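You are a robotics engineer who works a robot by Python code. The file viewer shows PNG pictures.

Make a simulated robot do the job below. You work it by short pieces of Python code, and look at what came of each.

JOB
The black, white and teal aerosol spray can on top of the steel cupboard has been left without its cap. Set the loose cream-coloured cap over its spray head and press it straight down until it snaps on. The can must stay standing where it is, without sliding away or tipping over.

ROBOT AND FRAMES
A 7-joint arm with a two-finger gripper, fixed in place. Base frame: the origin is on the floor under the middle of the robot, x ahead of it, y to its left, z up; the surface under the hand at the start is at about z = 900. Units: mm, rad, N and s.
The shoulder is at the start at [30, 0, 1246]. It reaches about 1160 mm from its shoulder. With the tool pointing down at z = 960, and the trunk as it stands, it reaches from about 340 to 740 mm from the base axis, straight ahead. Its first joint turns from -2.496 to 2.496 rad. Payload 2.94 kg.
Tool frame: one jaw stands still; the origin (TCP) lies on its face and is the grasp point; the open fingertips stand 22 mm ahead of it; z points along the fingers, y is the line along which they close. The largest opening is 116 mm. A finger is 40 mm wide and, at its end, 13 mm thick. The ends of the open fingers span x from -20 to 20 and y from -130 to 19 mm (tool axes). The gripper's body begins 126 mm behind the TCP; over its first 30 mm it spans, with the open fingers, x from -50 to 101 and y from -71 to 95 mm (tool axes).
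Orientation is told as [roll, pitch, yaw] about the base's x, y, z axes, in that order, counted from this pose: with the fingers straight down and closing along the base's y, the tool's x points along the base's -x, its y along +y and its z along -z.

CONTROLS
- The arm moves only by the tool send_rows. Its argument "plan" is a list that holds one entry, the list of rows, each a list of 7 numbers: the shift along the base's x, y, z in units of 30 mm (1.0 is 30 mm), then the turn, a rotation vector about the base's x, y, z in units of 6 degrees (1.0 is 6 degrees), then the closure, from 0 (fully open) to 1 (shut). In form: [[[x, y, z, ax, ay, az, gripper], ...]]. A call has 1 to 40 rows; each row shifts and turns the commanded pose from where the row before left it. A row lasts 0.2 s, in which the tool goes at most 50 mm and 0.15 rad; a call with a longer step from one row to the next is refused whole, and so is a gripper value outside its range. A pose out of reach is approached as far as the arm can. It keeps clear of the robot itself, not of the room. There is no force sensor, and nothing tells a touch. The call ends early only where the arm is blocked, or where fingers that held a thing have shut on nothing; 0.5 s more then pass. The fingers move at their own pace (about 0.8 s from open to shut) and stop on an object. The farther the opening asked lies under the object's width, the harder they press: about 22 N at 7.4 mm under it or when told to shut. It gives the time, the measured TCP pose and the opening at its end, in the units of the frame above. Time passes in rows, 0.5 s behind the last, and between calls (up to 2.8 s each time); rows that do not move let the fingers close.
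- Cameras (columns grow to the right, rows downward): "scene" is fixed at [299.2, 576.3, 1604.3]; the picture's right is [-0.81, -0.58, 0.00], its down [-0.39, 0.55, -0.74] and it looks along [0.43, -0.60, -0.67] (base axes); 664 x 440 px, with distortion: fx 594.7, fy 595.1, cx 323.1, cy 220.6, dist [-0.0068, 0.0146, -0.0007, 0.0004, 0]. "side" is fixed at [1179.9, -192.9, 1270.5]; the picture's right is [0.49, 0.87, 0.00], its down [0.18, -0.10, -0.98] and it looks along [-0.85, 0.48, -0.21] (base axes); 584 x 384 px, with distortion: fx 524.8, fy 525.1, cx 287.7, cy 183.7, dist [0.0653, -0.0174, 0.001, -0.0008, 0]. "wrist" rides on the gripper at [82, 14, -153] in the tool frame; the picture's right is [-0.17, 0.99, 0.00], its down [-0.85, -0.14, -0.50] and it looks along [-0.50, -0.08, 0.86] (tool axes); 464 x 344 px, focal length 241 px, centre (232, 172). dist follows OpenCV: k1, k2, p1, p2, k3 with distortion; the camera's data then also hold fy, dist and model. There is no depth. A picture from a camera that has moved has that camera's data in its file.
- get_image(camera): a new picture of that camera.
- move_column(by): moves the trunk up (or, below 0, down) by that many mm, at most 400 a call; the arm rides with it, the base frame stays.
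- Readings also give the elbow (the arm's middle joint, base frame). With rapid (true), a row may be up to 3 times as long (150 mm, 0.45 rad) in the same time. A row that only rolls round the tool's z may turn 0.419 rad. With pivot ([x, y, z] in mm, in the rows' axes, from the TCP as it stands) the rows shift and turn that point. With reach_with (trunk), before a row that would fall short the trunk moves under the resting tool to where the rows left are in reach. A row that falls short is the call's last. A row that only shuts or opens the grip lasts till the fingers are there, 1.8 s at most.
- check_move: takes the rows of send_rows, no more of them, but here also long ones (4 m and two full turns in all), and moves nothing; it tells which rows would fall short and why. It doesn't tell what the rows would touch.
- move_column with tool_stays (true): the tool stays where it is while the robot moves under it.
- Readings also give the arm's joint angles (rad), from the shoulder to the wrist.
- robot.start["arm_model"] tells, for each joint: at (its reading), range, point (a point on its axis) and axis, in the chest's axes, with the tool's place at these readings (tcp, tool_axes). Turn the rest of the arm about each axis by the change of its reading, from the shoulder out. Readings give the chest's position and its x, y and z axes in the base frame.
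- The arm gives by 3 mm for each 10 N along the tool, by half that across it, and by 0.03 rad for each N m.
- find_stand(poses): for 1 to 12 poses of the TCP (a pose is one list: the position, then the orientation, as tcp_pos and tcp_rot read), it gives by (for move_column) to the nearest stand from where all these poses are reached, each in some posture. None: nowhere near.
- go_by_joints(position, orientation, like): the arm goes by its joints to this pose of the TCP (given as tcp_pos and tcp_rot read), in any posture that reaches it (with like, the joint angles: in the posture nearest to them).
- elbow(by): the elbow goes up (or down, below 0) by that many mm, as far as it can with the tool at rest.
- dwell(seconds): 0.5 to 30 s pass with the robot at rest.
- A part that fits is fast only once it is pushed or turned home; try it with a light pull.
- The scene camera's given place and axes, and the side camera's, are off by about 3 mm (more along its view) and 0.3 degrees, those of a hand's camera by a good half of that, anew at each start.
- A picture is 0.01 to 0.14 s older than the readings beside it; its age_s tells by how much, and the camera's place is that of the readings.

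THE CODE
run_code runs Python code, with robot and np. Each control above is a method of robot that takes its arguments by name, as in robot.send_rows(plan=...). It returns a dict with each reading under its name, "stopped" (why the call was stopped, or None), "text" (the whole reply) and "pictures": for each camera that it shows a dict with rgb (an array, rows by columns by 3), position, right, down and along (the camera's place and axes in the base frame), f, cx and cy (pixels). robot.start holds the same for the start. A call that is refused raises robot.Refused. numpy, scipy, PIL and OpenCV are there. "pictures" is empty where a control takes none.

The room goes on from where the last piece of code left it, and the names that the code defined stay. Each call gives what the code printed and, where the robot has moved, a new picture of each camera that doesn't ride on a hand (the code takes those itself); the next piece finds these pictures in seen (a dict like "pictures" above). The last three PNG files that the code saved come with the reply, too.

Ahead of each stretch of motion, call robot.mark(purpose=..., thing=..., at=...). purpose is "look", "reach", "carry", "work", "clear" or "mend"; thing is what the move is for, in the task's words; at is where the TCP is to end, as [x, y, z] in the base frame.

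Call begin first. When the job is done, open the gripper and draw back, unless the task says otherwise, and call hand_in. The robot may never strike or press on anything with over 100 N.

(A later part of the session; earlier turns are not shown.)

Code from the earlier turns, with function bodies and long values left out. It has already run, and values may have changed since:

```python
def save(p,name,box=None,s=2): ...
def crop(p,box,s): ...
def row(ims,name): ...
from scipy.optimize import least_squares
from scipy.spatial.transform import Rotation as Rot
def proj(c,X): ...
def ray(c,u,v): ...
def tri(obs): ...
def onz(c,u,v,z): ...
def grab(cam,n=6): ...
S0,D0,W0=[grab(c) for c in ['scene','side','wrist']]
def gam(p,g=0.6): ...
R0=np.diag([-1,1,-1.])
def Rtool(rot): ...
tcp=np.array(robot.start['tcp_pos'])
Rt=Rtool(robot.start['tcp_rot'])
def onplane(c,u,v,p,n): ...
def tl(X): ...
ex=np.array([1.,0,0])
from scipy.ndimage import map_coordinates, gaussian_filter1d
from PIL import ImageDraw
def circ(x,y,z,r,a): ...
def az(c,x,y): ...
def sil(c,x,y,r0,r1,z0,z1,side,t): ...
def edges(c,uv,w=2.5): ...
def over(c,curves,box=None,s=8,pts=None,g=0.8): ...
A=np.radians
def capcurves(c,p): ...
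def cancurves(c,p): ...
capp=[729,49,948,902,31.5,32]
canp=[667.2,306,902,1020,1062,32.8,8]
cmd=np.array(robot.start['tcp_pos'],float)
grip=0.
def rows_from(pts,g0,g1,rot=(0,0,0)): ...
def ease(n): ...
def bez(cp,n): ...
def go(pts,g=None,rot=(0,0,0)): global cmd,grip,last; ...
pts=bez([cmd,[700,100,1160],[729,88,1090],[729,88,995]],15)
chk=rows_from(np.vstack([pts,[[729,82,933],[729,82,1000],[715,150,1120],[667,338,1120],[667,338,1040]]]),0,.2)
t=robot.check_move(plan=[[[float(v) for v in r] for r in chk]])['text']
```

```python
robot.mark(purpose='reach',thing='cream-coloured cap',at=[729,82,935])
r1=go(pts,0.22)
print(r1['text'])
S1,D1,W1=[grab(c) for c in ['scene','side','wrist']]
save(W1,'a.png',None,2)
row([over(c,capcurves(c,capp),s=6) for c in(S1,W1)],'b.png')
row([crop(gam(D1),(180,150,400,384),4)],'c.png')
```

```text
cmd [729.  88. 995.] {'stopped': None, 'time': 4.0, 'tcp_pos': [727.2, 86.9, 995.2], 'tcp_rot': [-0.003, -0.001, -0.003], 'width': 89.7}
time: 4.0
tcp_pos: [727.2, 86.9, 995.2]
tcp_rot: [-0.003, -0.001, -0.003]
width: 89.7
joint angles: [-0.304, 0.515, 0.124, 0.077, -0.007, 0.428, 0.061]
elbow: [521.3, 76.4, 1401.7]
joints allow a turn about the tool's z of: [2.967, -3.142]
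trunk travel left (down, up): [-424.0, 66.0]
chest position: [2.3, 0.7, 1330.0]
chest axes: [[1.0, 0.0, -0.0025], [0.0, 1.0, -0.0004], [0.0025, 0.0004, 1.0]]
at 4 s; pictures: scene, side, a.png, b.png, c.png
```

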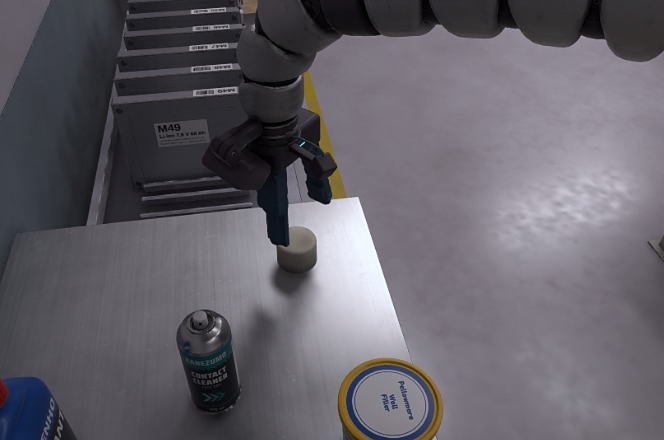

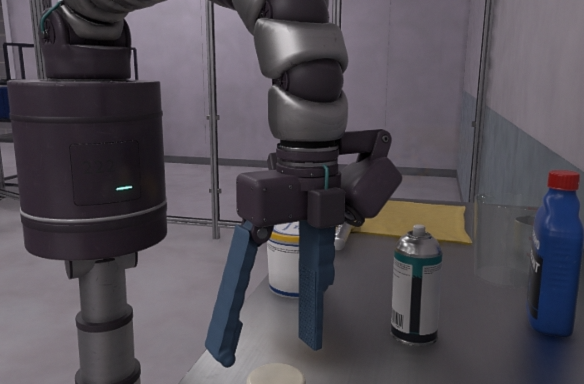

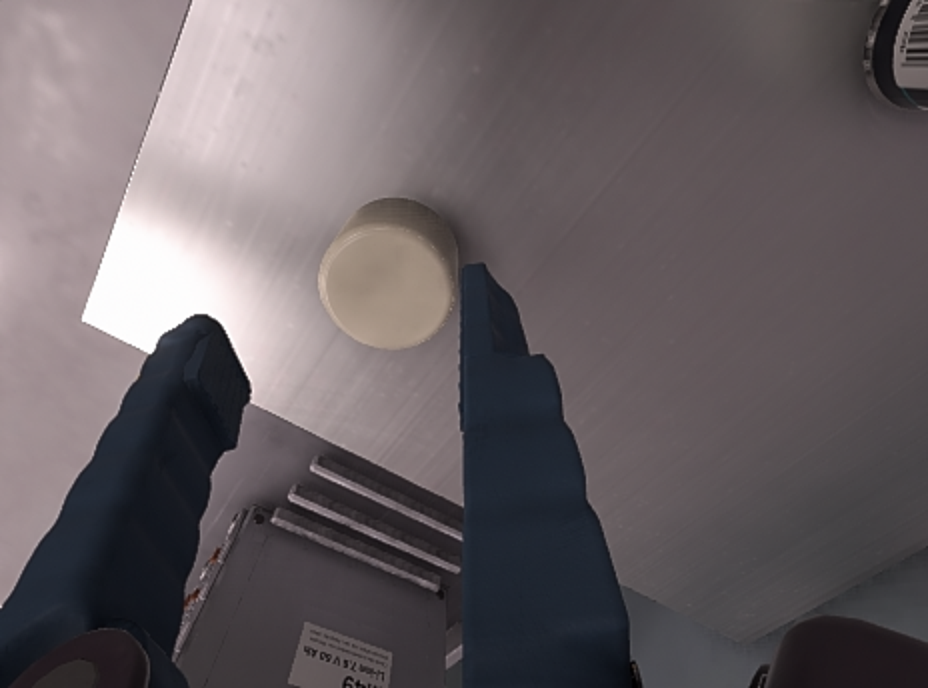

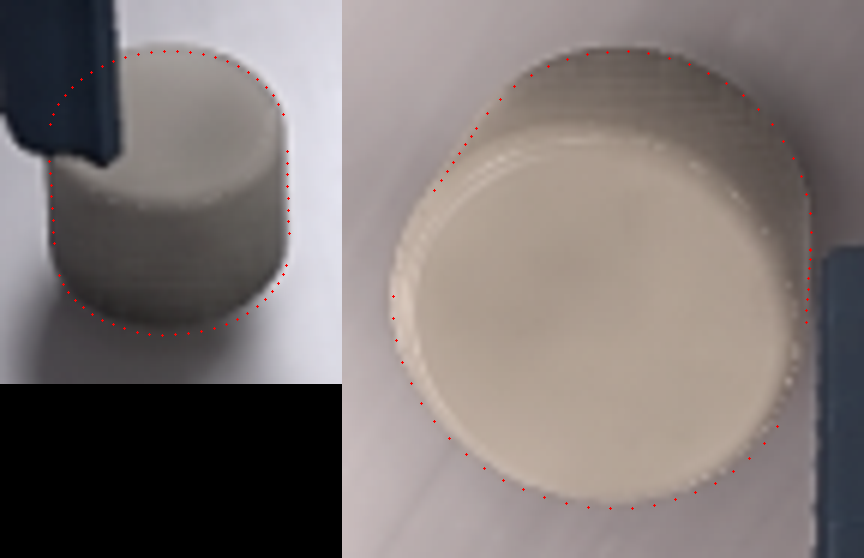

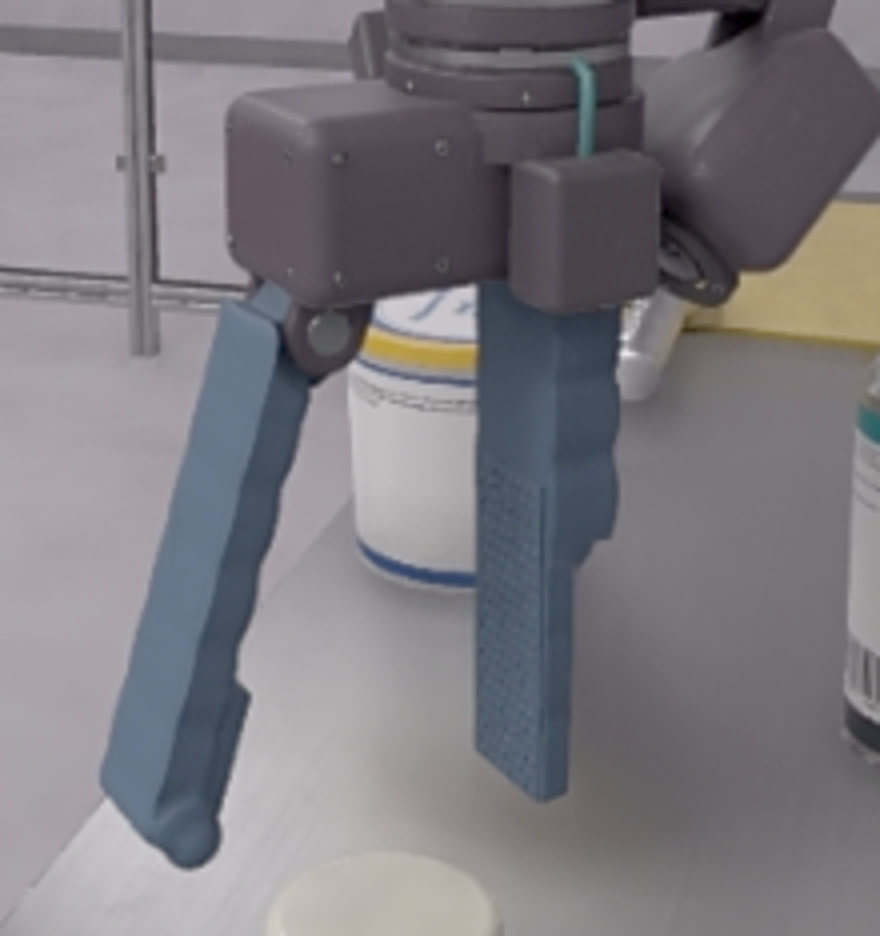

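```python
tcp=np.array(r1['tcp_pos']);Rt=Rtool(r1['tcp_rot'])
for nm,u,v,dx in [('pad top',250,692,17),('pad bot',218,808,17),('tip',195,868,17),('hinge',328,333,22),('fix far',476,750,-20),('fix near',540,802,20),('fix near back',567,795,20),('fix far up',477,460,-20),('fix near up',545,485,20)]:
    print(nm,tl(onplane(D0,180+u/4,150+v/4,tcp+dx*ex,ex)))
def adj(c,q):
    B=np.c_[c['right'],c['down'],c['along']];B2=B@Rot.from_rotvec(q[3:]).as_matrix()
    o=dict(c);o['position']=c['position']+B@q[:3];o['right'],o['down'],o['along']=B2.T;return o
def cancurves(c,p):
    x,y,zb,zl,zh,r,rh,zk=p;a=az(c,x,y);t=np.linspace(.15,.95,14)
    return [circ(x,y,zl,r,a+A(np.linspace(-70,70,21))),sil(c,x,y,r,r,zb,zl,1,t),sil(c,x,y,r,r,zb,zl,-1,t),circ(x,y,zh,rh,a+A(np.linspace(100,260,12))),circ(x,y,zk,r,a+A(np.linspace(-60,60,15)))]
x0=np.r_[np.zeros(18),capp,[667.5,306,902,1029,1062,32.3,8,907]]
views=[(S0,0,'cap',[0,1,2,3]),(D0,1,'cap',[0]),(W0,2,'cap',[0,1,2,3]),(W1,2,'cap',[0,1,2,3]),(S0,0,'can',[0,1,2,3]),(D0,1,'can',[0,1,2,3]),(W0,2,'can',[0,1,2,3])]
def curves(x,v):
    c=adj(v[0],x[6*v[1]:6*v[1]+6]);C=capcurves(c,x[18:24]) if v[2]=='cap' else cancurves(c,x[24:32])
    return c,[C[i] for i in v[3]]
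sig=np.r_[[2,2,3.5,.004,.004,.004]*2,[1.2,1.2,2,.0025,.0025,.0025]]
def BA(x,views,extra=None,its=(2.5,1.8,1.5)):
    for w in its:
        E=[]
        for v in views:
            c,C=curves(x,v);E.append([edges(c,proj(c,k),w) for k in C])
        def res(x):
            o=[x[:18]/sig,[(x[21]-x[26])/.1,(x[31]-907)/5]]
            for v,e in zip(views,E):
                c,C=curves(x,v)
                for k,(p,N,st) in zip(C,e):o.append(((proj(c,k)-p)*N).sum(1)*np.clip(st/15,0,1)/.6)
            if extra:o.append(extra(x))
            return np.concatenate(o)
        s=least_squares(res,x,loss='soft_l1',x_scale='jac');x=s.x
    return x,np.sqrt(np.diag(np.linalg.pinv(s.jac.T@s.jac))),E
x1,sd,E=BA(x0,views)
np.set_printoptions(suppress=True,precision=4,linewidth=150)
print(x1[:18].reshape(3,6));print(x1[18:].round(2));print(sd[18:].round(2))
ims=[over(*curves(x1,v),s=6,pts=np.vstack([k[0] for k in e])) for v,e in zip(views,E)]
row(ims[:4],'a.png');row(ims[4:],'b.png')
```

```text
pad top [-17.3 -82.6 -33.5]
pad bot [-17.3 -91.6  -5.3]
tip [-17.3 -97.9   8.7]
hinge [ -22.3  -63.1 -123.2]
fix far [20.   4.2 22.1]
fix near [-20.    0.3  17.3]
fix near back [-20.    8.9  17.6]
fix far up [ 19.9   3.9 -64.8]
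fix near up [-20.1   0.6 -71.9]
[[ 0.7837 -0.6234  5.5564 -0.0038 -0.0007 -0.0097]
 [ 0.0346 -0.0469  3.4317 -0.0026 -0.0002 -0.0005]
 [ 0.3752  0.209  -0.0603 -0.0003  0.0008  0.0002]]
[ 728.89   49.46  946.33  900.99   31.55   32.09  665.69  306.42  900.99 1025.9  1060.06   31.45    7.96  907.  ]
[1.34 1.21 2.12 2.15 0.32 0.31 1.49 1.29 2.15 2.12 2.21 0.2  0.43 5.  ]
at 4 s; pictures: a.png, b.png
```

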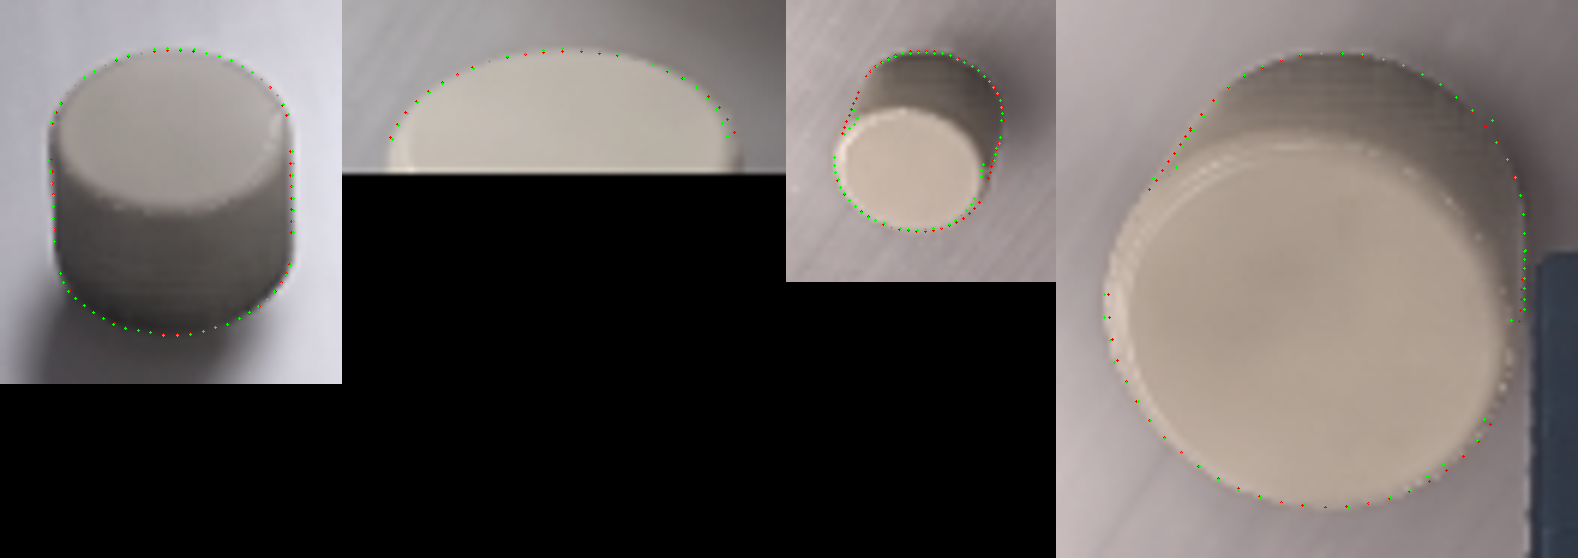

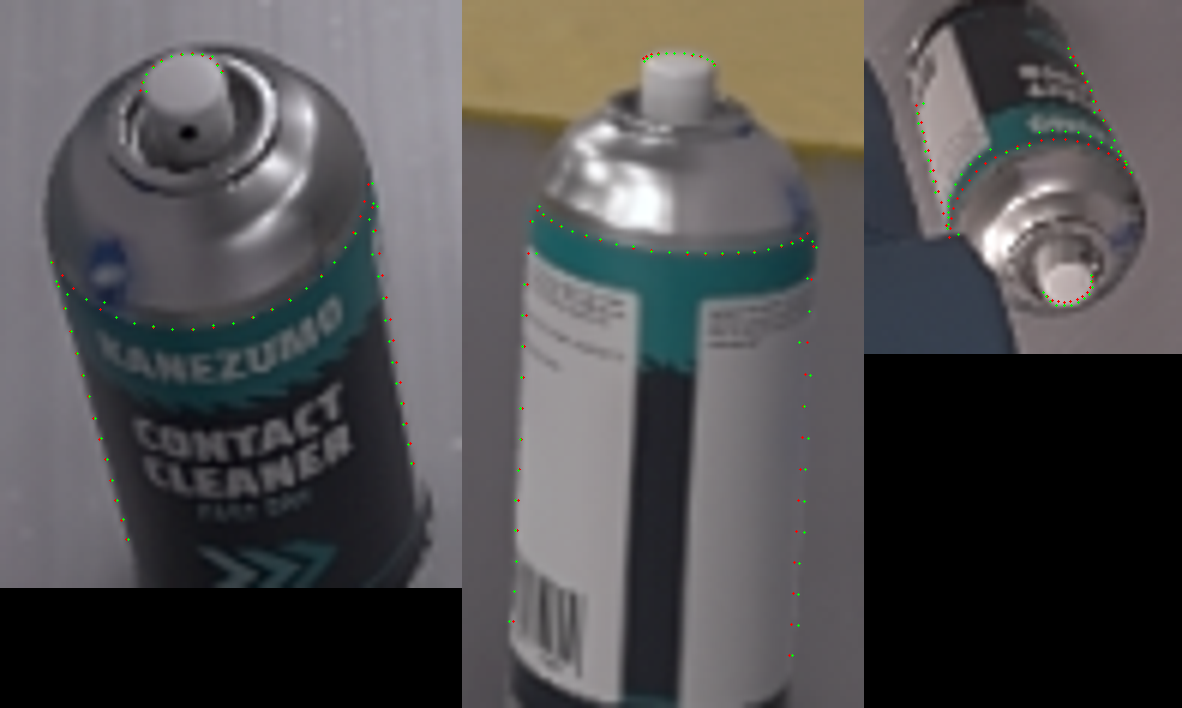

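```python
off=cmd-np.array(r1['tcp_pos'])
tg=np.array([728.9,83,931.5])+off
robot.mark(purpose='reach',thing='cream-coloured cap',at=[728.9,83,931.5])
r2=go(bez([cmd,[tg[0],cmd[1],950],tg],6))
S2,D2,W2=[grab(c) for c in ['scene','side','wrist']]
Wc=adj(W2,x1[12:18])
row([over(Wc,capcurves(Wc,x1[18:24]),box=(60,70,320,280),s=4)],'a.png')
```

```text
cmd [730.7  84.1 931.3] {'stopped': None, 'time': 5.6, 'tcp_pos': [729.9, 82.0, 931.2], 'tcp_rot': [-0.003, -0.001, -0.003], 'width': 89.7}
at 6 s; pictures: scene, side, a.png
```

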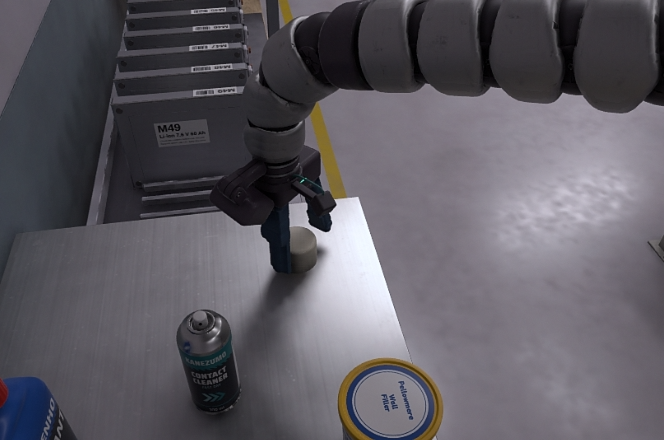

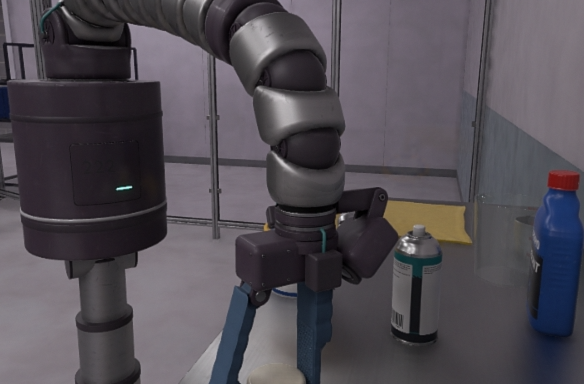

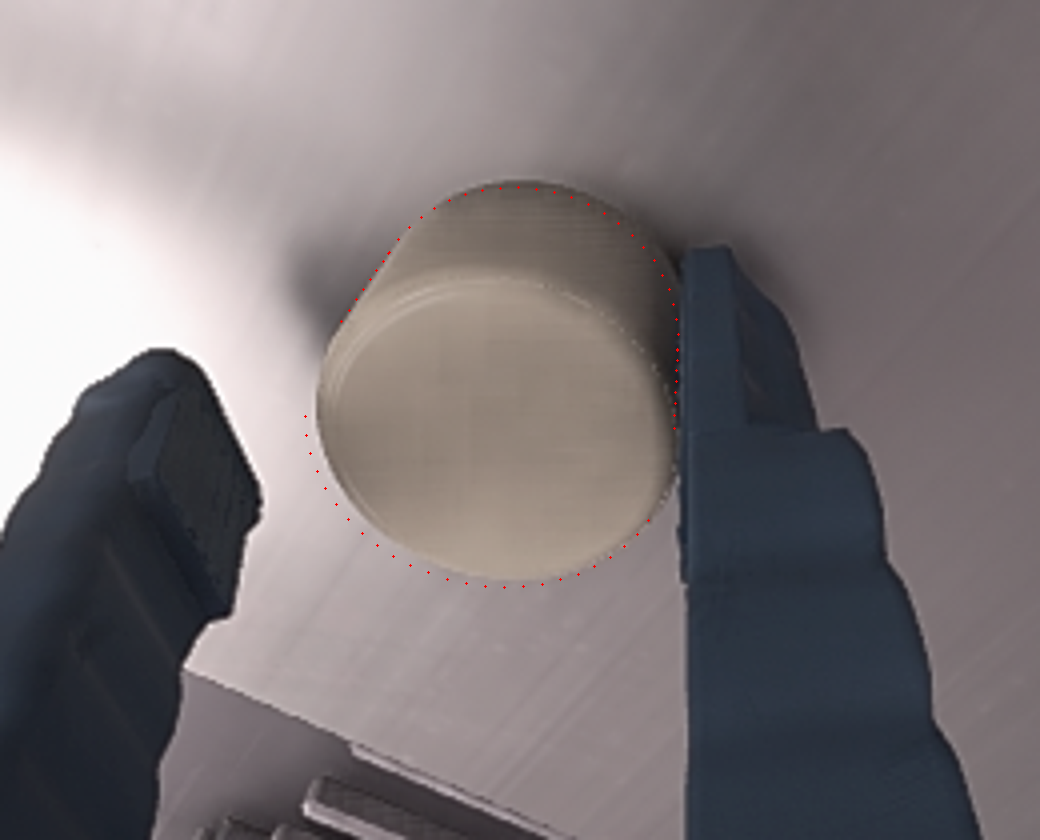

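```python
r3=robot.send_rows(plan=[[[0,0,0,0,0,0,g] for g in (0.38,0.48,0.6,1.0)]]);grip=1.0
print(r3['text'])
S3,D3,W3=[grab(c) for c in ['scene','side','wrist']]
Wc=adj(W3,x1[12:18])
row([over(Wc,capcurves(Wc,x1[18:24]),box=(60,70,320,280),s=4)],'a.png')
row([crop(gam(D3),(220,280,350,384),5),crop(gam(S3),(250,190,350,290),5)],'b.png')
```

```text
time: 7.1
tcp_pos: [729.8, 82.6, 932.3]
tcp_rot: [-0.001, 0.003, 0.003]
width: 65.3
joint angles: [-0.307, 0.586, 0.129, 0.019, 0.047, 0.44, 0.04]
elbow: [521.4, 71.9, 1336.1]
joints allow a turn about the tool's z of: [2.967, -3.142]
trunk travel left (down, up): [-424.0, 66.0]
chest position: [3.7, 0.7, 1333.2]
chest axes: [[1.0, 0.0001, -0.0026], [-0.0001, 1.0, -0.0005], [0.0026, 0.0005, 1.0]]
at 7 s; pictures: scene, side, a.png, b.png
```

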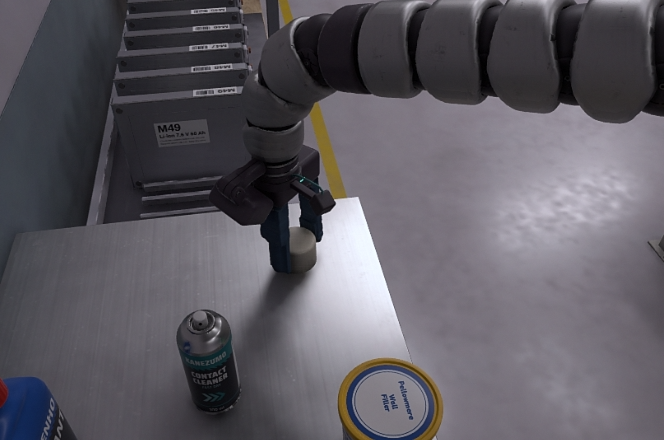

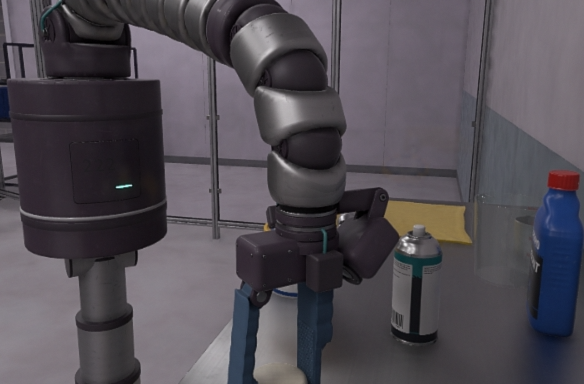

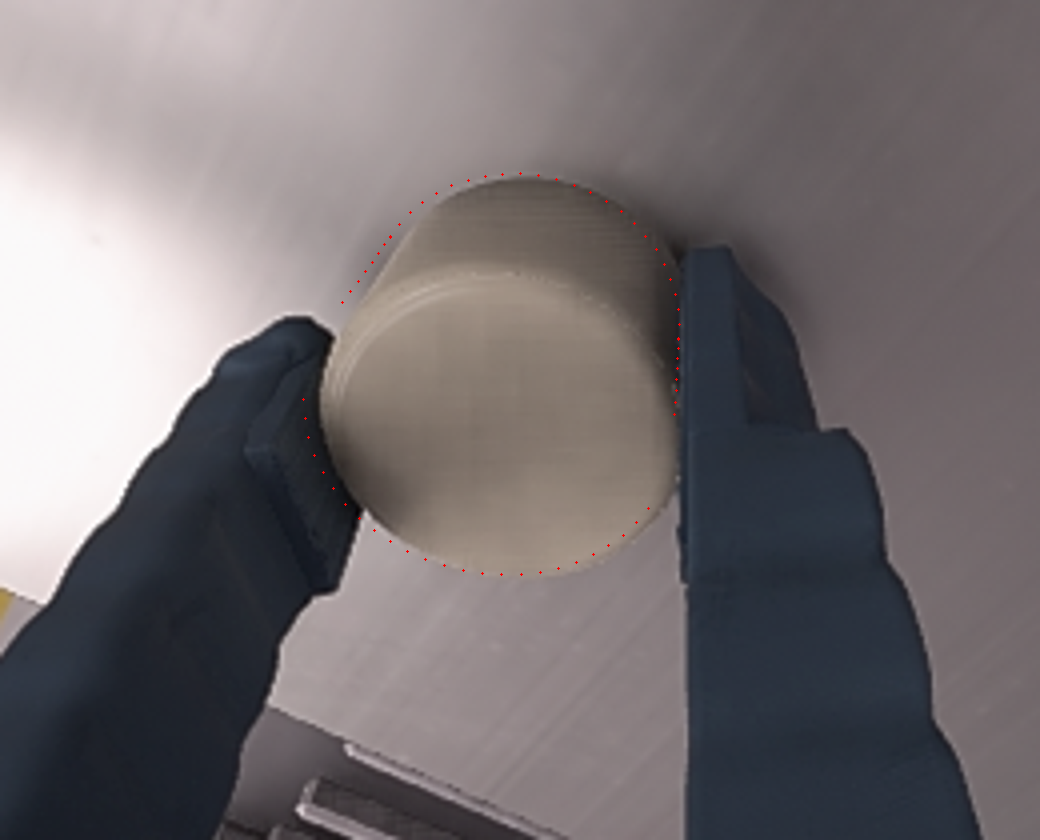

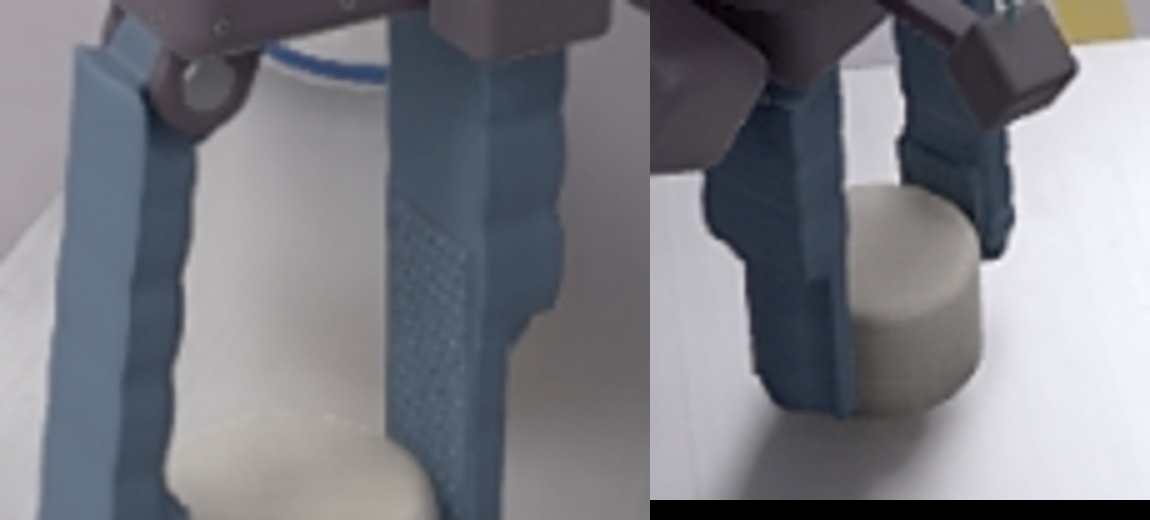

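```python
tg=np.array([666.5,338,1103])+[1,1.3,0]
pts=bez([cmd,[cmd[0],cmd[1],1080],[715,140,1170],[680,290,1150],tg],14)
print(pts.round(0))
robot.mark(purpose='carry',thing='cream-coloured cap',at=[666.5,338,1103])
r4=go(pts)
print(r4['text'])
S4,D4,W4=[grab(c) for c in ['scene','side','wrist']]
row([crop(gam(W4,.8),(90,40,320,240),5)],'a.png')
row([crop(gam(D4,.8),(365,150,475,300),6),crop(gam(S4,.8),(140,250,260,400),6)],'b.png')
```

```text
[[ 731.   84.  931.]
 [ 731.   84.  942.]
 [ 730.   85.  961.]
 [ 730.   87.  986.]
 [ 728.   93. 1017.]
 [ 725.  105. 1051.]
 [ 720.  124. 1085.]
 [ 713.  154. 1113.]
 [ 704.  190. 1130.]
 [ 695.  228. 1137.]
 [ 686.  263. 1135.]
 [ 679.  292. 1129.]
 [ 673.  315. 1119.]
 [ 670.  331. 1110.]
 [ 668.  339. 1103.]]
cmd [ 667.5  339.3 1103. ] {'stopped': None, 'time': 10.5, 'tcp_pos': [667.7, 337.5, 1103.6], 'tcp_rot': [-0.001, 0.003, 0.003], 'width': 65.3}
time: 10.5
tcp_pos: [667.7, 337.5, 1103.6]
tcp_rot: [-0.001, 0.003, 0.003]
width: 65.3
joint angles: [-0.518, 0.489, 0.021, 0.024, -0.003, 0.527, 0.476]
elbow: [464.8, 233.5, 1461.3]
joints allow a turn about the tool's z of: [2.618, -3.491]
trunk travel left (down, up): [-424.0, 66.0]
chest position: [3.3, 1.5, 1330.1]
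chest axes: [[1.0, 0.0, -0.0023], [0.0, 1.0, -0.0014], [0.0023, 0.0014, 1.0]]
at 11 s; pictures: scene, side, a.png, b.png
```

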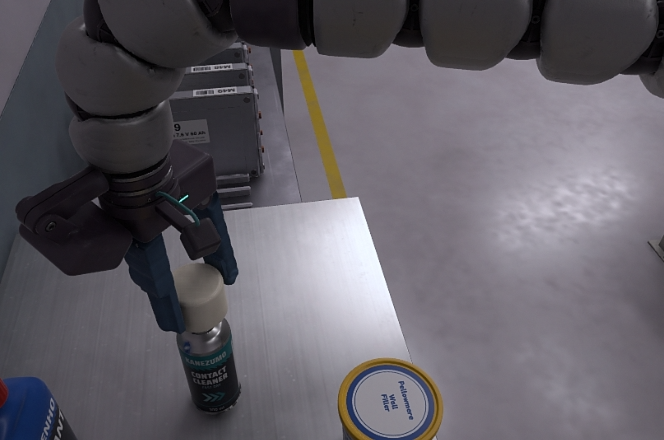

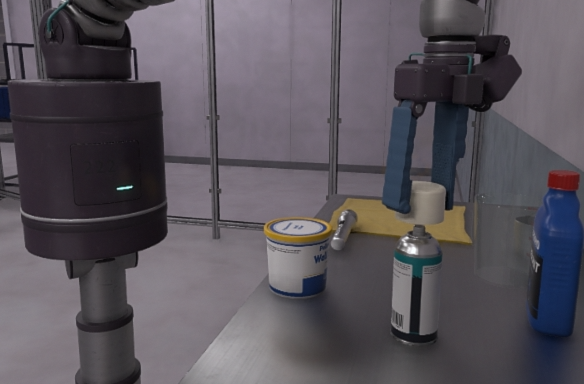

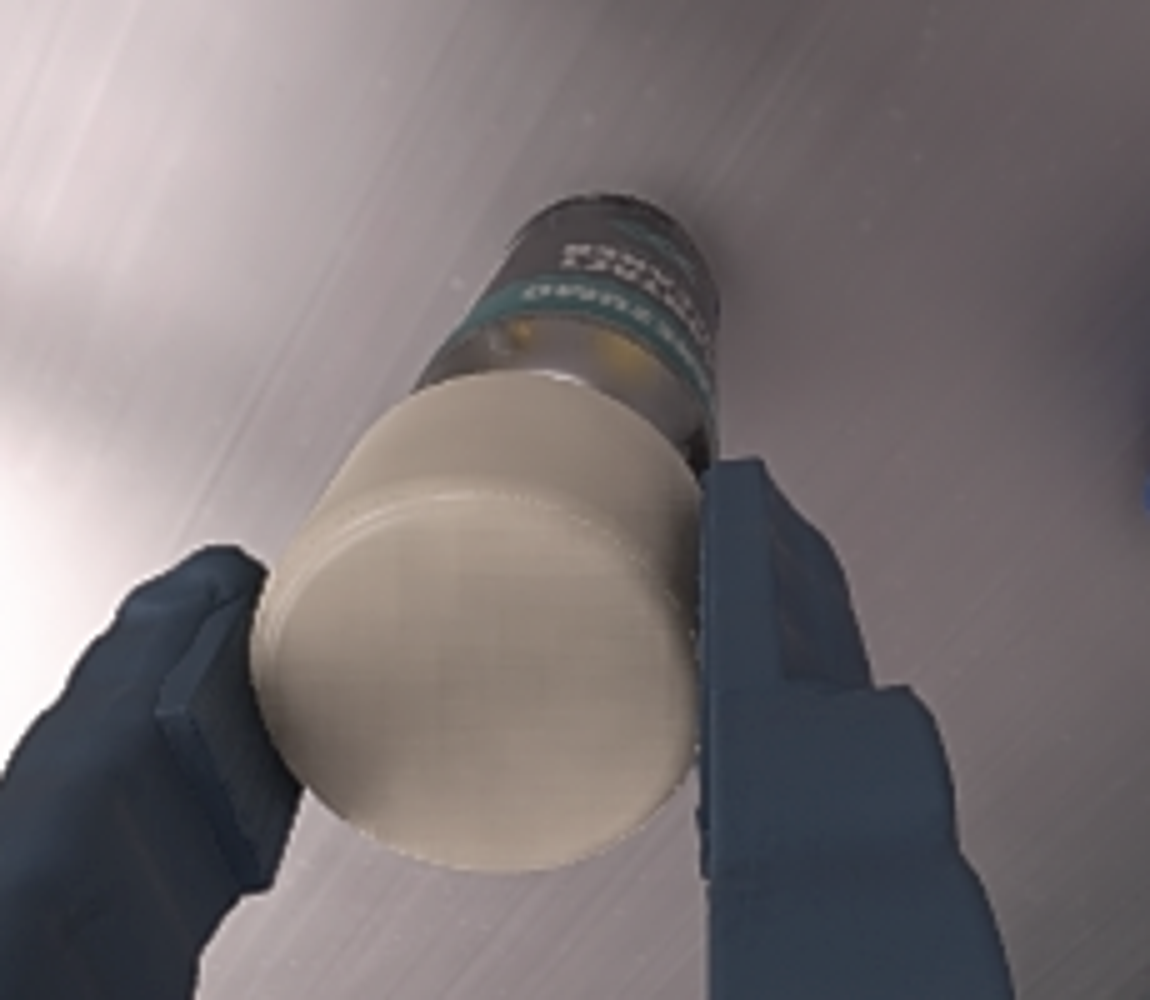

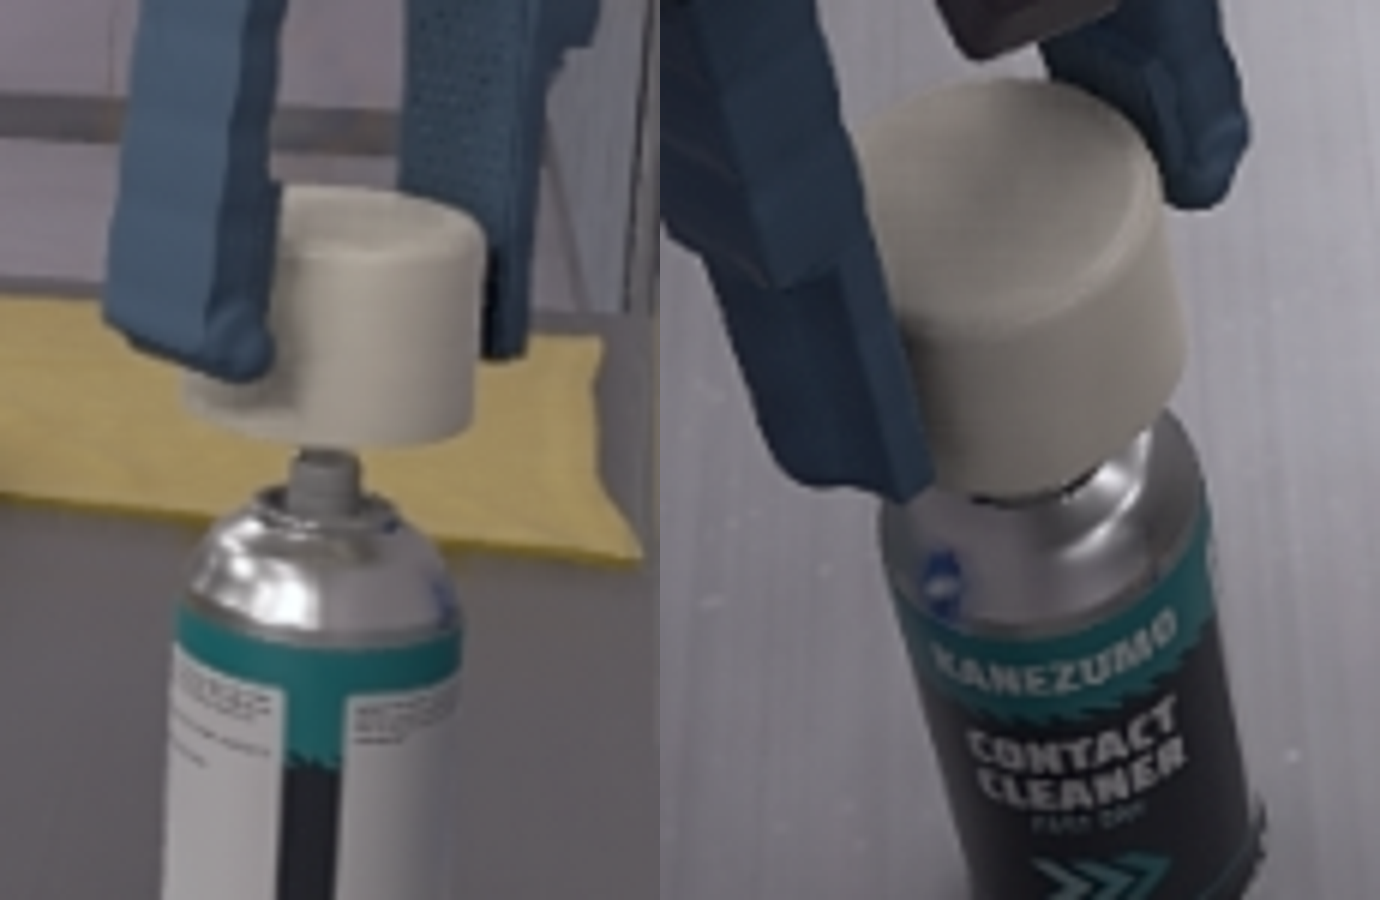

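```python
def capc(c,pose,dims,spec):
    # pose: rim centre xyz + tilt rx, ry
    h,rt,rb,f=dims;R=Rot.from_rotvec([pose[3],pose[4],0]).as_matrix()
    cl={'position':R.T@(c['position']-pose[:3])};a=az(cl,0,0);out=[]
    for k,lo,hi,n in spec:
        if k=='top':
            an=a+A(np.linspace(lo,hi,n));C=circ(0,0,h-f,rt-f,an);V=cl['position']-C;er=np.c_[np.cos(an),np.sin(an),0*an]
            ph=np.arctan2(-(V*er).sum(1),V[:,2]);X=C+f*(np.cos(ph)[:,None]*er+np.sin(ph)[:,None]*[0,0,1])
        elif k=='rim':X=circ(0,0,0,rb,a+A(np.linspace(lo,hi,n)))
        else:X=sil(cl,0,0,rb,rt,0,h,1 if k=='+' else -1,np.linspace(lo,hi,n))
        out.append(X@R.T+pose[:3])
    return out
def canc(c,p,spec):
    x,y,zb,zl,zh,r,rh,zk=p;a=az(c,x,y);out=[]
    for k,lo,hi,n in spec:
        if k=='lab':out.append(circ(x,y,zl,r,a+A(np.linspace(lo,hi,n))))
        elif k=='bot':out.append(circ(x,y,zk,r,a+A(np.linspace(lo,hi,n))))
        elif k=='head':out.append(circ(x,y,zh,rh,a+A(np.linspace(lo,hi,n))))
        else:out.append(sil(c,x,y,r,r,zb,zl,1 if k=='+' else -1,np.linspace(lo,hi,n)))
    return out
def curves(x,v):
    c=adj(v[0],x[6*v[1]:6*v[1]+6]);dims=[x[20]-x[21],x[22],x[23],x[37]]
    if len(v)>4:c=adj(c,x[38+6*v[4]:44+6*v[4]])
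    if v[2]=='cap':return c,capc(c,np.r_[x[18],x[19],x[21],0,0],dims,v[3])
    if v[2]=='held':return c,capc(c,x[32:37],dims,v[3])
    return c,canc(c,x[24:32],v[3])
full=[('top',100,260,20),('rim',-70,70,20),('+',.15,.8,6),('-',.15,.8,6)]
cf=[('lab',-70,70,21),('+',.15,.95,14),('-',.15,.95,14),('head',100,260,10)]
hS=[('top',100,215,16),('rim',-20,80,18),('+',.1,.8,8)]
hD=[('top',100,200,14),('rim',-75,75,24),('+',.1,.8,10)]
hW=[('top',105,265,30),('rim',-65,70,30),('+',.1,.8,8)]
views=[(S0,0,'cap',full),(D0,1,'cap',[('top',115,245,20)]),(W0,2,'cap',full[:2],0),(W1,2,'cap',full[:2],1),(W2,2,'cap',[('top',100,260,20),('rim',-60,60,20)],2),
(S0,0,'can',cf),(D0,1,'can',cf),(W0,2,'can',cf,0),(W4,2,'can',[('lab',-65,65,25),('+',.15,.95,12),('-',.15,.95,12)]),
(S4,0,'held',hS),(D4,1,'held',hD),(W4,2,'held',hW)]
x0=np.r_[x1,666.7,306,1072.5,0,0,3,np.zeros(18)]
extra=lambda x:np.r_[x[38:]/np.tile([.8,.8,.6,.003,.003,.003],3),(x[37]-3)/1,x[35:37]/.03]
x2,sd,E=BA(x0,views,extra,its=(3.5,2.5,1.8,1.5))
print(x2[:18].reshape(3,6));print(x2[18:38].round(3));print(sd[18:38].round(3));print(x2[38:].reshape(3,6))
print('cap-can',x2[32:34]-x2[24:26],x2[34]-x2[27])
ims=[over(*curves(x2,v),s=6,pts=np.vstack([k[0] for k in e])) for v,e in zip(views,E)]
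row(ims[5:9],'a.png');row(ims[9:],'b.png')
```

```text
[[ 0.4474 -3.6622  5.0491 -0.0092 -0.0005 -0.0119]
 [-0.8704  0.1139  1.4444 -0.0048  0.0002 -0.0041]
 [ 1.1008 -0.2048  0.2065  0.0031 -0.0049  0.0005]]
[ 728.889   49.707  943.668  898.194   31.614   32.549  663.262  308.702  898.194 1027.806 1055.705   31.065   13.06   907.     665.34   306.026
 1070.787   -0.004   -0.001    2.978]
[1.645 1.708 2.117 2.1   0.27  0.239 1.472 1.645 2.103 1.985 2.101 0.182 0.535 5.    1.444 1.592 1.912 0.009 0.01  0.832]
[[ 4.5532  0.543  -1.4864 -0.0034  0.0017  0.0126]
 [ 1.1748 -0.0003  0.2707 -0.0001  0.0018 -0.0002]
 [-0.2533  0.8121  0.039  -0.0014 -0.0011 -0.0005]]
cap-can [ 2.0787 -2.6767] 42.98089809663293
at 11 s; pictures: a.png, b.png
```

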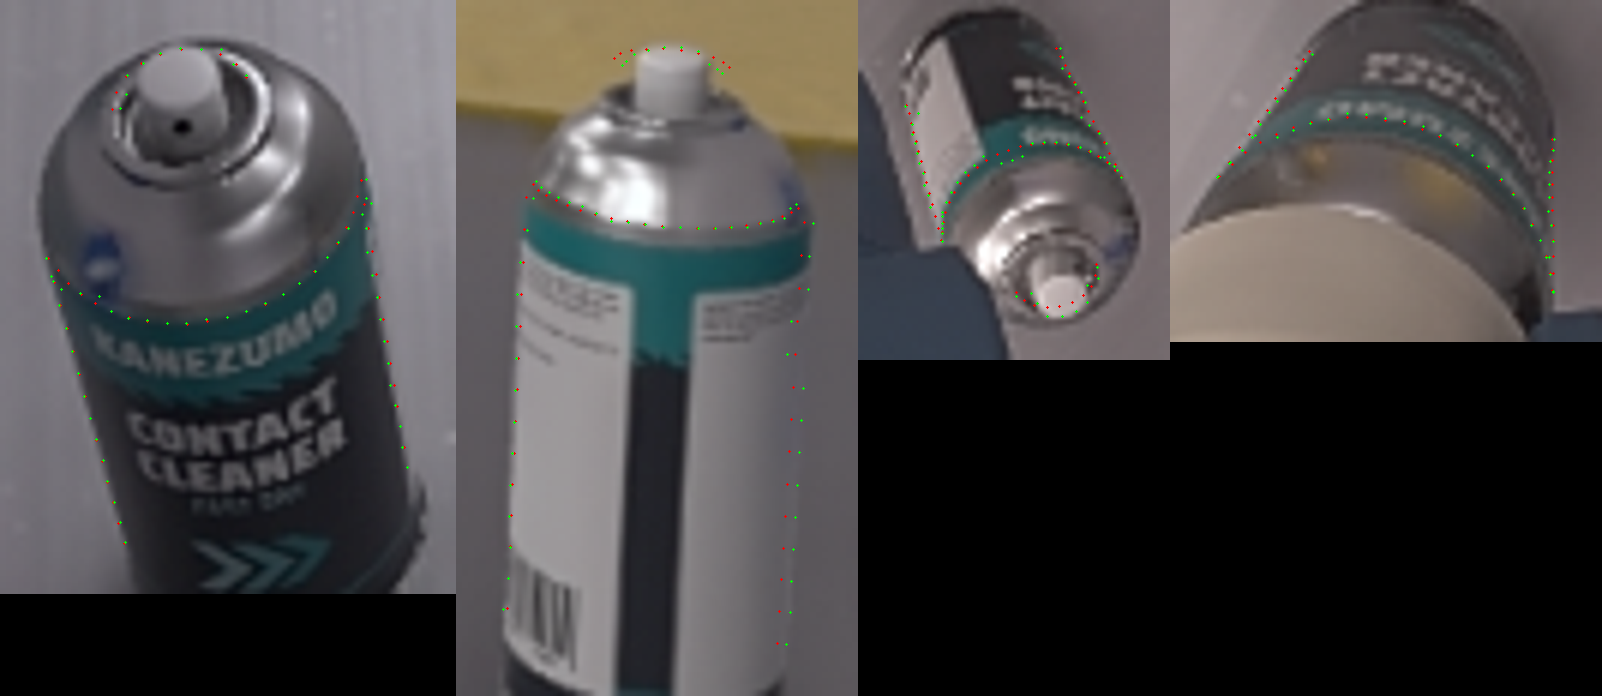

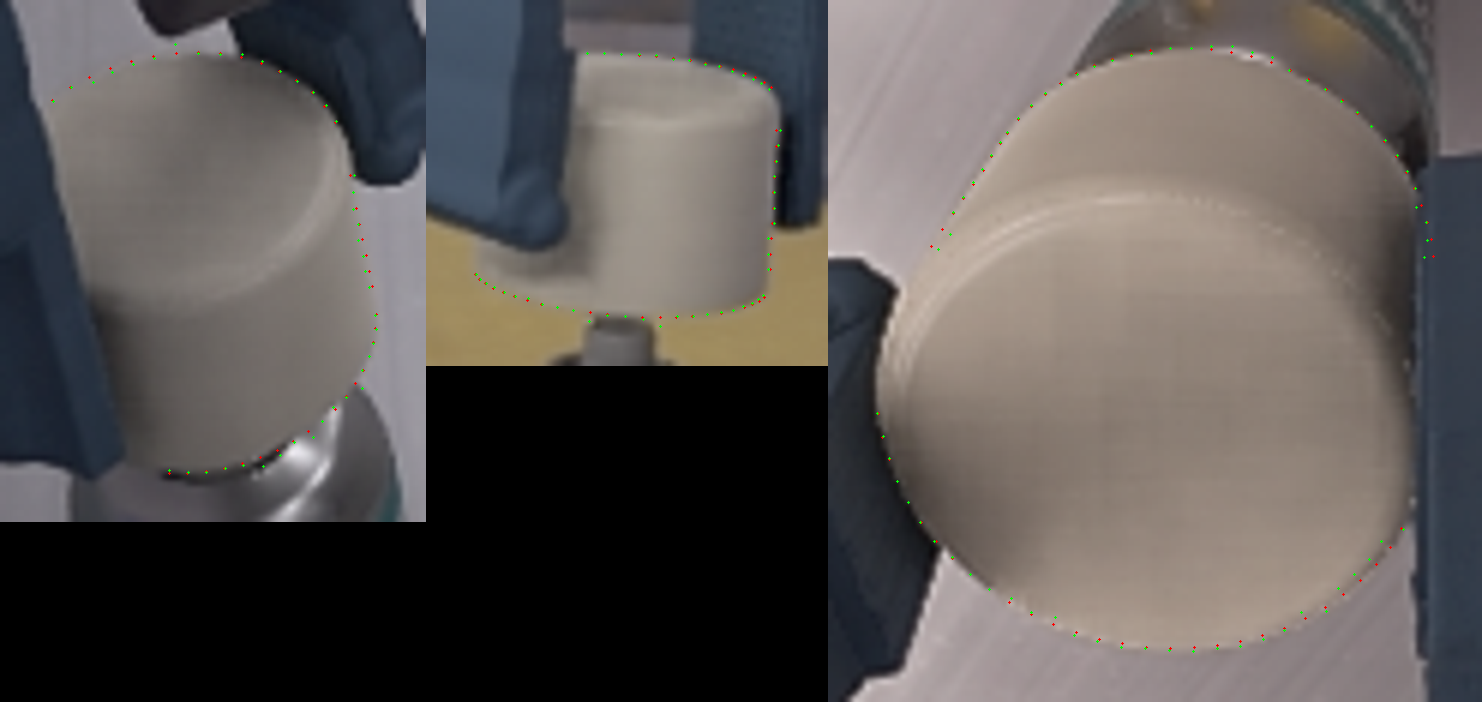

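```python
def BA2(x,views,extra,its):
    for w in its:
        E=[]
        for v in views:
            c,C=curves(x,v);e=[]
            for k,sp in zip(C,v[3]):
                if sp[0]=='lab' and w>1.2:
                    c2=dict(c);f=c['fl'];t=(f[...,1]-f[...,0])/(f.sum(2)+30)*300;c2['fl']=np.dstack([t,t,t]);e.append(edges(c2,proj(c,k),w))
                else:e.append(edges(c,proj(c,k),min(w,1.2) if v[2]=='can' else w))
            E.append(e)
        def res(x):
            o=[x[:18]/sig,[(x[21]-x[26])/.1,(x[31]-907)/5]]
            for v,e in zip(views,E):
                c,C=curves(x,v)
                for k,(p,N,st) in zip(C,e):
                    r=((proj(c,k)-p)*N).sum(1)/.5;o.append(r/(1+r*r)**.25*np.clip(st/15,0,1))
            o.append(extra(x));return np.concatenate(o)
        s=least_squares(res,x,x_scale='jac');x=s.x
    return x,np.linalg.pinv(s.jac.T@s.jac),E
views[6]=(D0,1,'can',[('lab',-70,70,21),('+',.88,.98,5),('-',.88,.98,5),('+',.07,.12,3),('-',.07,.12,3),('head',100,260,10)])
views[5]=(S0,0,'can',[('lab',-70,70,21),('+',.88,.98,4),('-',.15,.95,14),('head',100,260,10)])
views[7]=(W0,2,'can',[('lab',-70,70,15),('head',100,260,8)],0)
x3,Cv,E=BA2(x0,views,extra,(3,2,1.5,1.0,1.0))
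x2=x3
print(x2[:18].reshape(3,6));print(x2[18:38].round(3));print(x2[38:].reshape(3,6))
print('cap-can',x2[32:34]-x2[24:26],x2[34]-x2[27],[np.sqrt(Cv[i,i]+Cv[j,j]-2*Cv[i,j]) for i,j in((32,24),(33,25))])
ims=[over(*curves(x2,v),s=6,pts=np.vstack([k[0] for k in e])) for v,e in zip(views,E)]
row(ims[5:9],'a.png');row(ims[9:],'b.png')
```

```text
[[ 0.4842  0.3715  4.1449 -0.004   0.0007  0.0014]
 [-0.385  -0.381   0.7055 -0.0017 -0.0003 -0.0013]
 [ 0.4126  0.229  -0.6405  0.0027 -0.0023 -0.0012]]
[ 728.1     49.674  946.123  900.758   31.918   32.325  666.202  306.924  900.758 1026.92  1061.113   31.837    7.529  907.     664.856  306.274
 1073.008   -0.004    0.01     4.027]
[[ 0.511   0.2626 -0.2164 -0.001   0.0028  0.0013]
 [ 0.6805 -0.0725  0.1071  0.0004  0.0019  0.0001]
 [-0.7995  0.5499  0.162  -0.0017 -0.0019 -0.0003]]
cap-can [-1.3464 -0.6502] 46.08772542796214 [np.float64(0.2686885779135239), np.float64(0.2580539937091727)]
at 11 s; pictures: a.png, b.png
```

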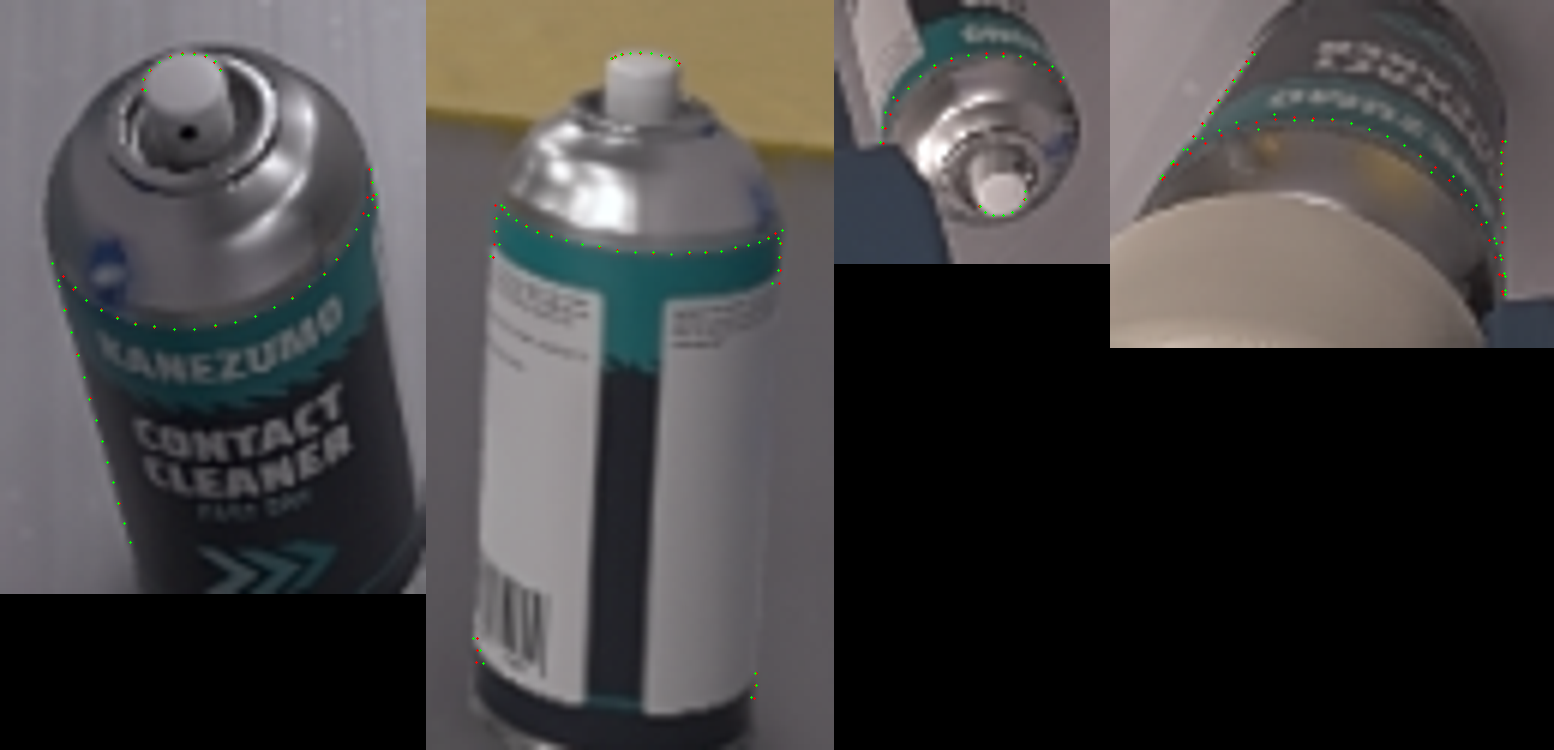

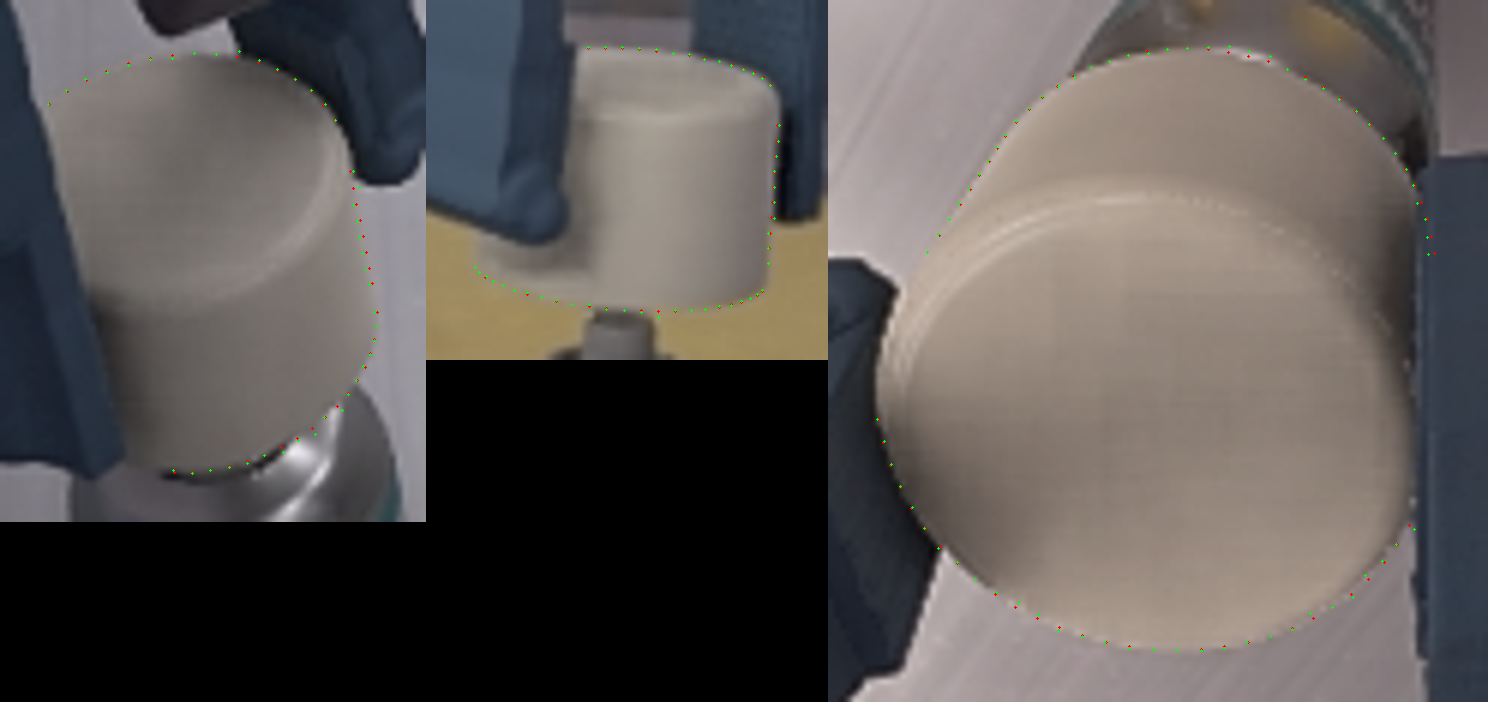

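```python
X=x3.copy()
def fitheld(cams,specs,p0,its=(2.5,1.5,1.0),tilt0=None):
    dims=[X[20]-X[21],X[22],X[23],X[37]];cs=[adj(c,X[6*i:6*i+6]) for i,c in enumerate(cams)];p=np.array(p0,float)
    t0=p[3:5].copy()
    for w in its:
        E=[[edges(c,proj(c,k),w) for k in capc(c,p,dims,s)] for c,s in zip(cs,specs)]
        def res(p):
            o=[(p[3:5]-t0)/.03]
            for c,s,e in zip(cs,specs,E):
                for k,(q,N,st) in zip(capc(c,p,dims,s),e):
                    r=((proj(c,k)-q)*N).sum(1)/.5;o.append(r/(1+r*r)**.25*np.clip(st/15,0,1))
            return np.concatenate(o)
        p=least_squares(res,p,x_scale='jac').x
    return p,[(c,capc(c,p,dims,s)) for c,s in zip(cs,specs)]
def look(r,p0=None):
    cams=[grab(c) for c in ['scene','side','wrist']]
    if p0 is None:p0=np.r_[X[32:35]+np.array(r['tcp_pos'])-r4['tcp_pos'],X[35:37]]
    p,cv=fitheld(cams,[hS,hD,hW],p0)
    print('cap',p.round(3),'rel can',(p[:3]-X[[24,25,27]]).round(2),'rel tcp',(p[:3]-r['tcp_pos']).round(2))
    row([over(*cv[1],box=(375,185,465,300),s=7),over(*cv[0],box=(150,270,250,385),s=7)],'a.png')
    c=cv[2][0];row([over(c,cv[2][1]+canc(c,X[24:32],[('lab',-65,65,25),('+',.05,.95,12),('-',.05,.95,12)]),box=(100,50,290,230),s=5)],'b.png')
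    return cams,p
print('rel tcp before',X[32:35]-r4['tcp_pos'])
tg=cmd+[1.2,0.65,-34]
robot.mark(purpose='carry',thing='cream-coloured cap',at=[668.9,338.2,1069.6])
r5=go(bez([cmd,[tg[0],tg[1],cmd[2]-12],tg],5))
C5,p5=look(r5)
```

```text
rel tcp before [ -2.8439 -31.2263 -30.5923]
cmd [ 668.7  340.  1069. ] {'stopped': None, 'time': 12.6, 'tcp_pos': [668.5, 339.9, 1069.6], 'tcp_rot': [0.0, 0.0, 0.001], 'width': 65.3}
cap [ 666.453  306.843 1038.563   -0.004    0.   ] rel can [ 0.25 -0.08 11.64] rel tcp [ -2.05 -33.06 -31.04]
at 13 s; pictures: scene, side, a.png, b.png
```

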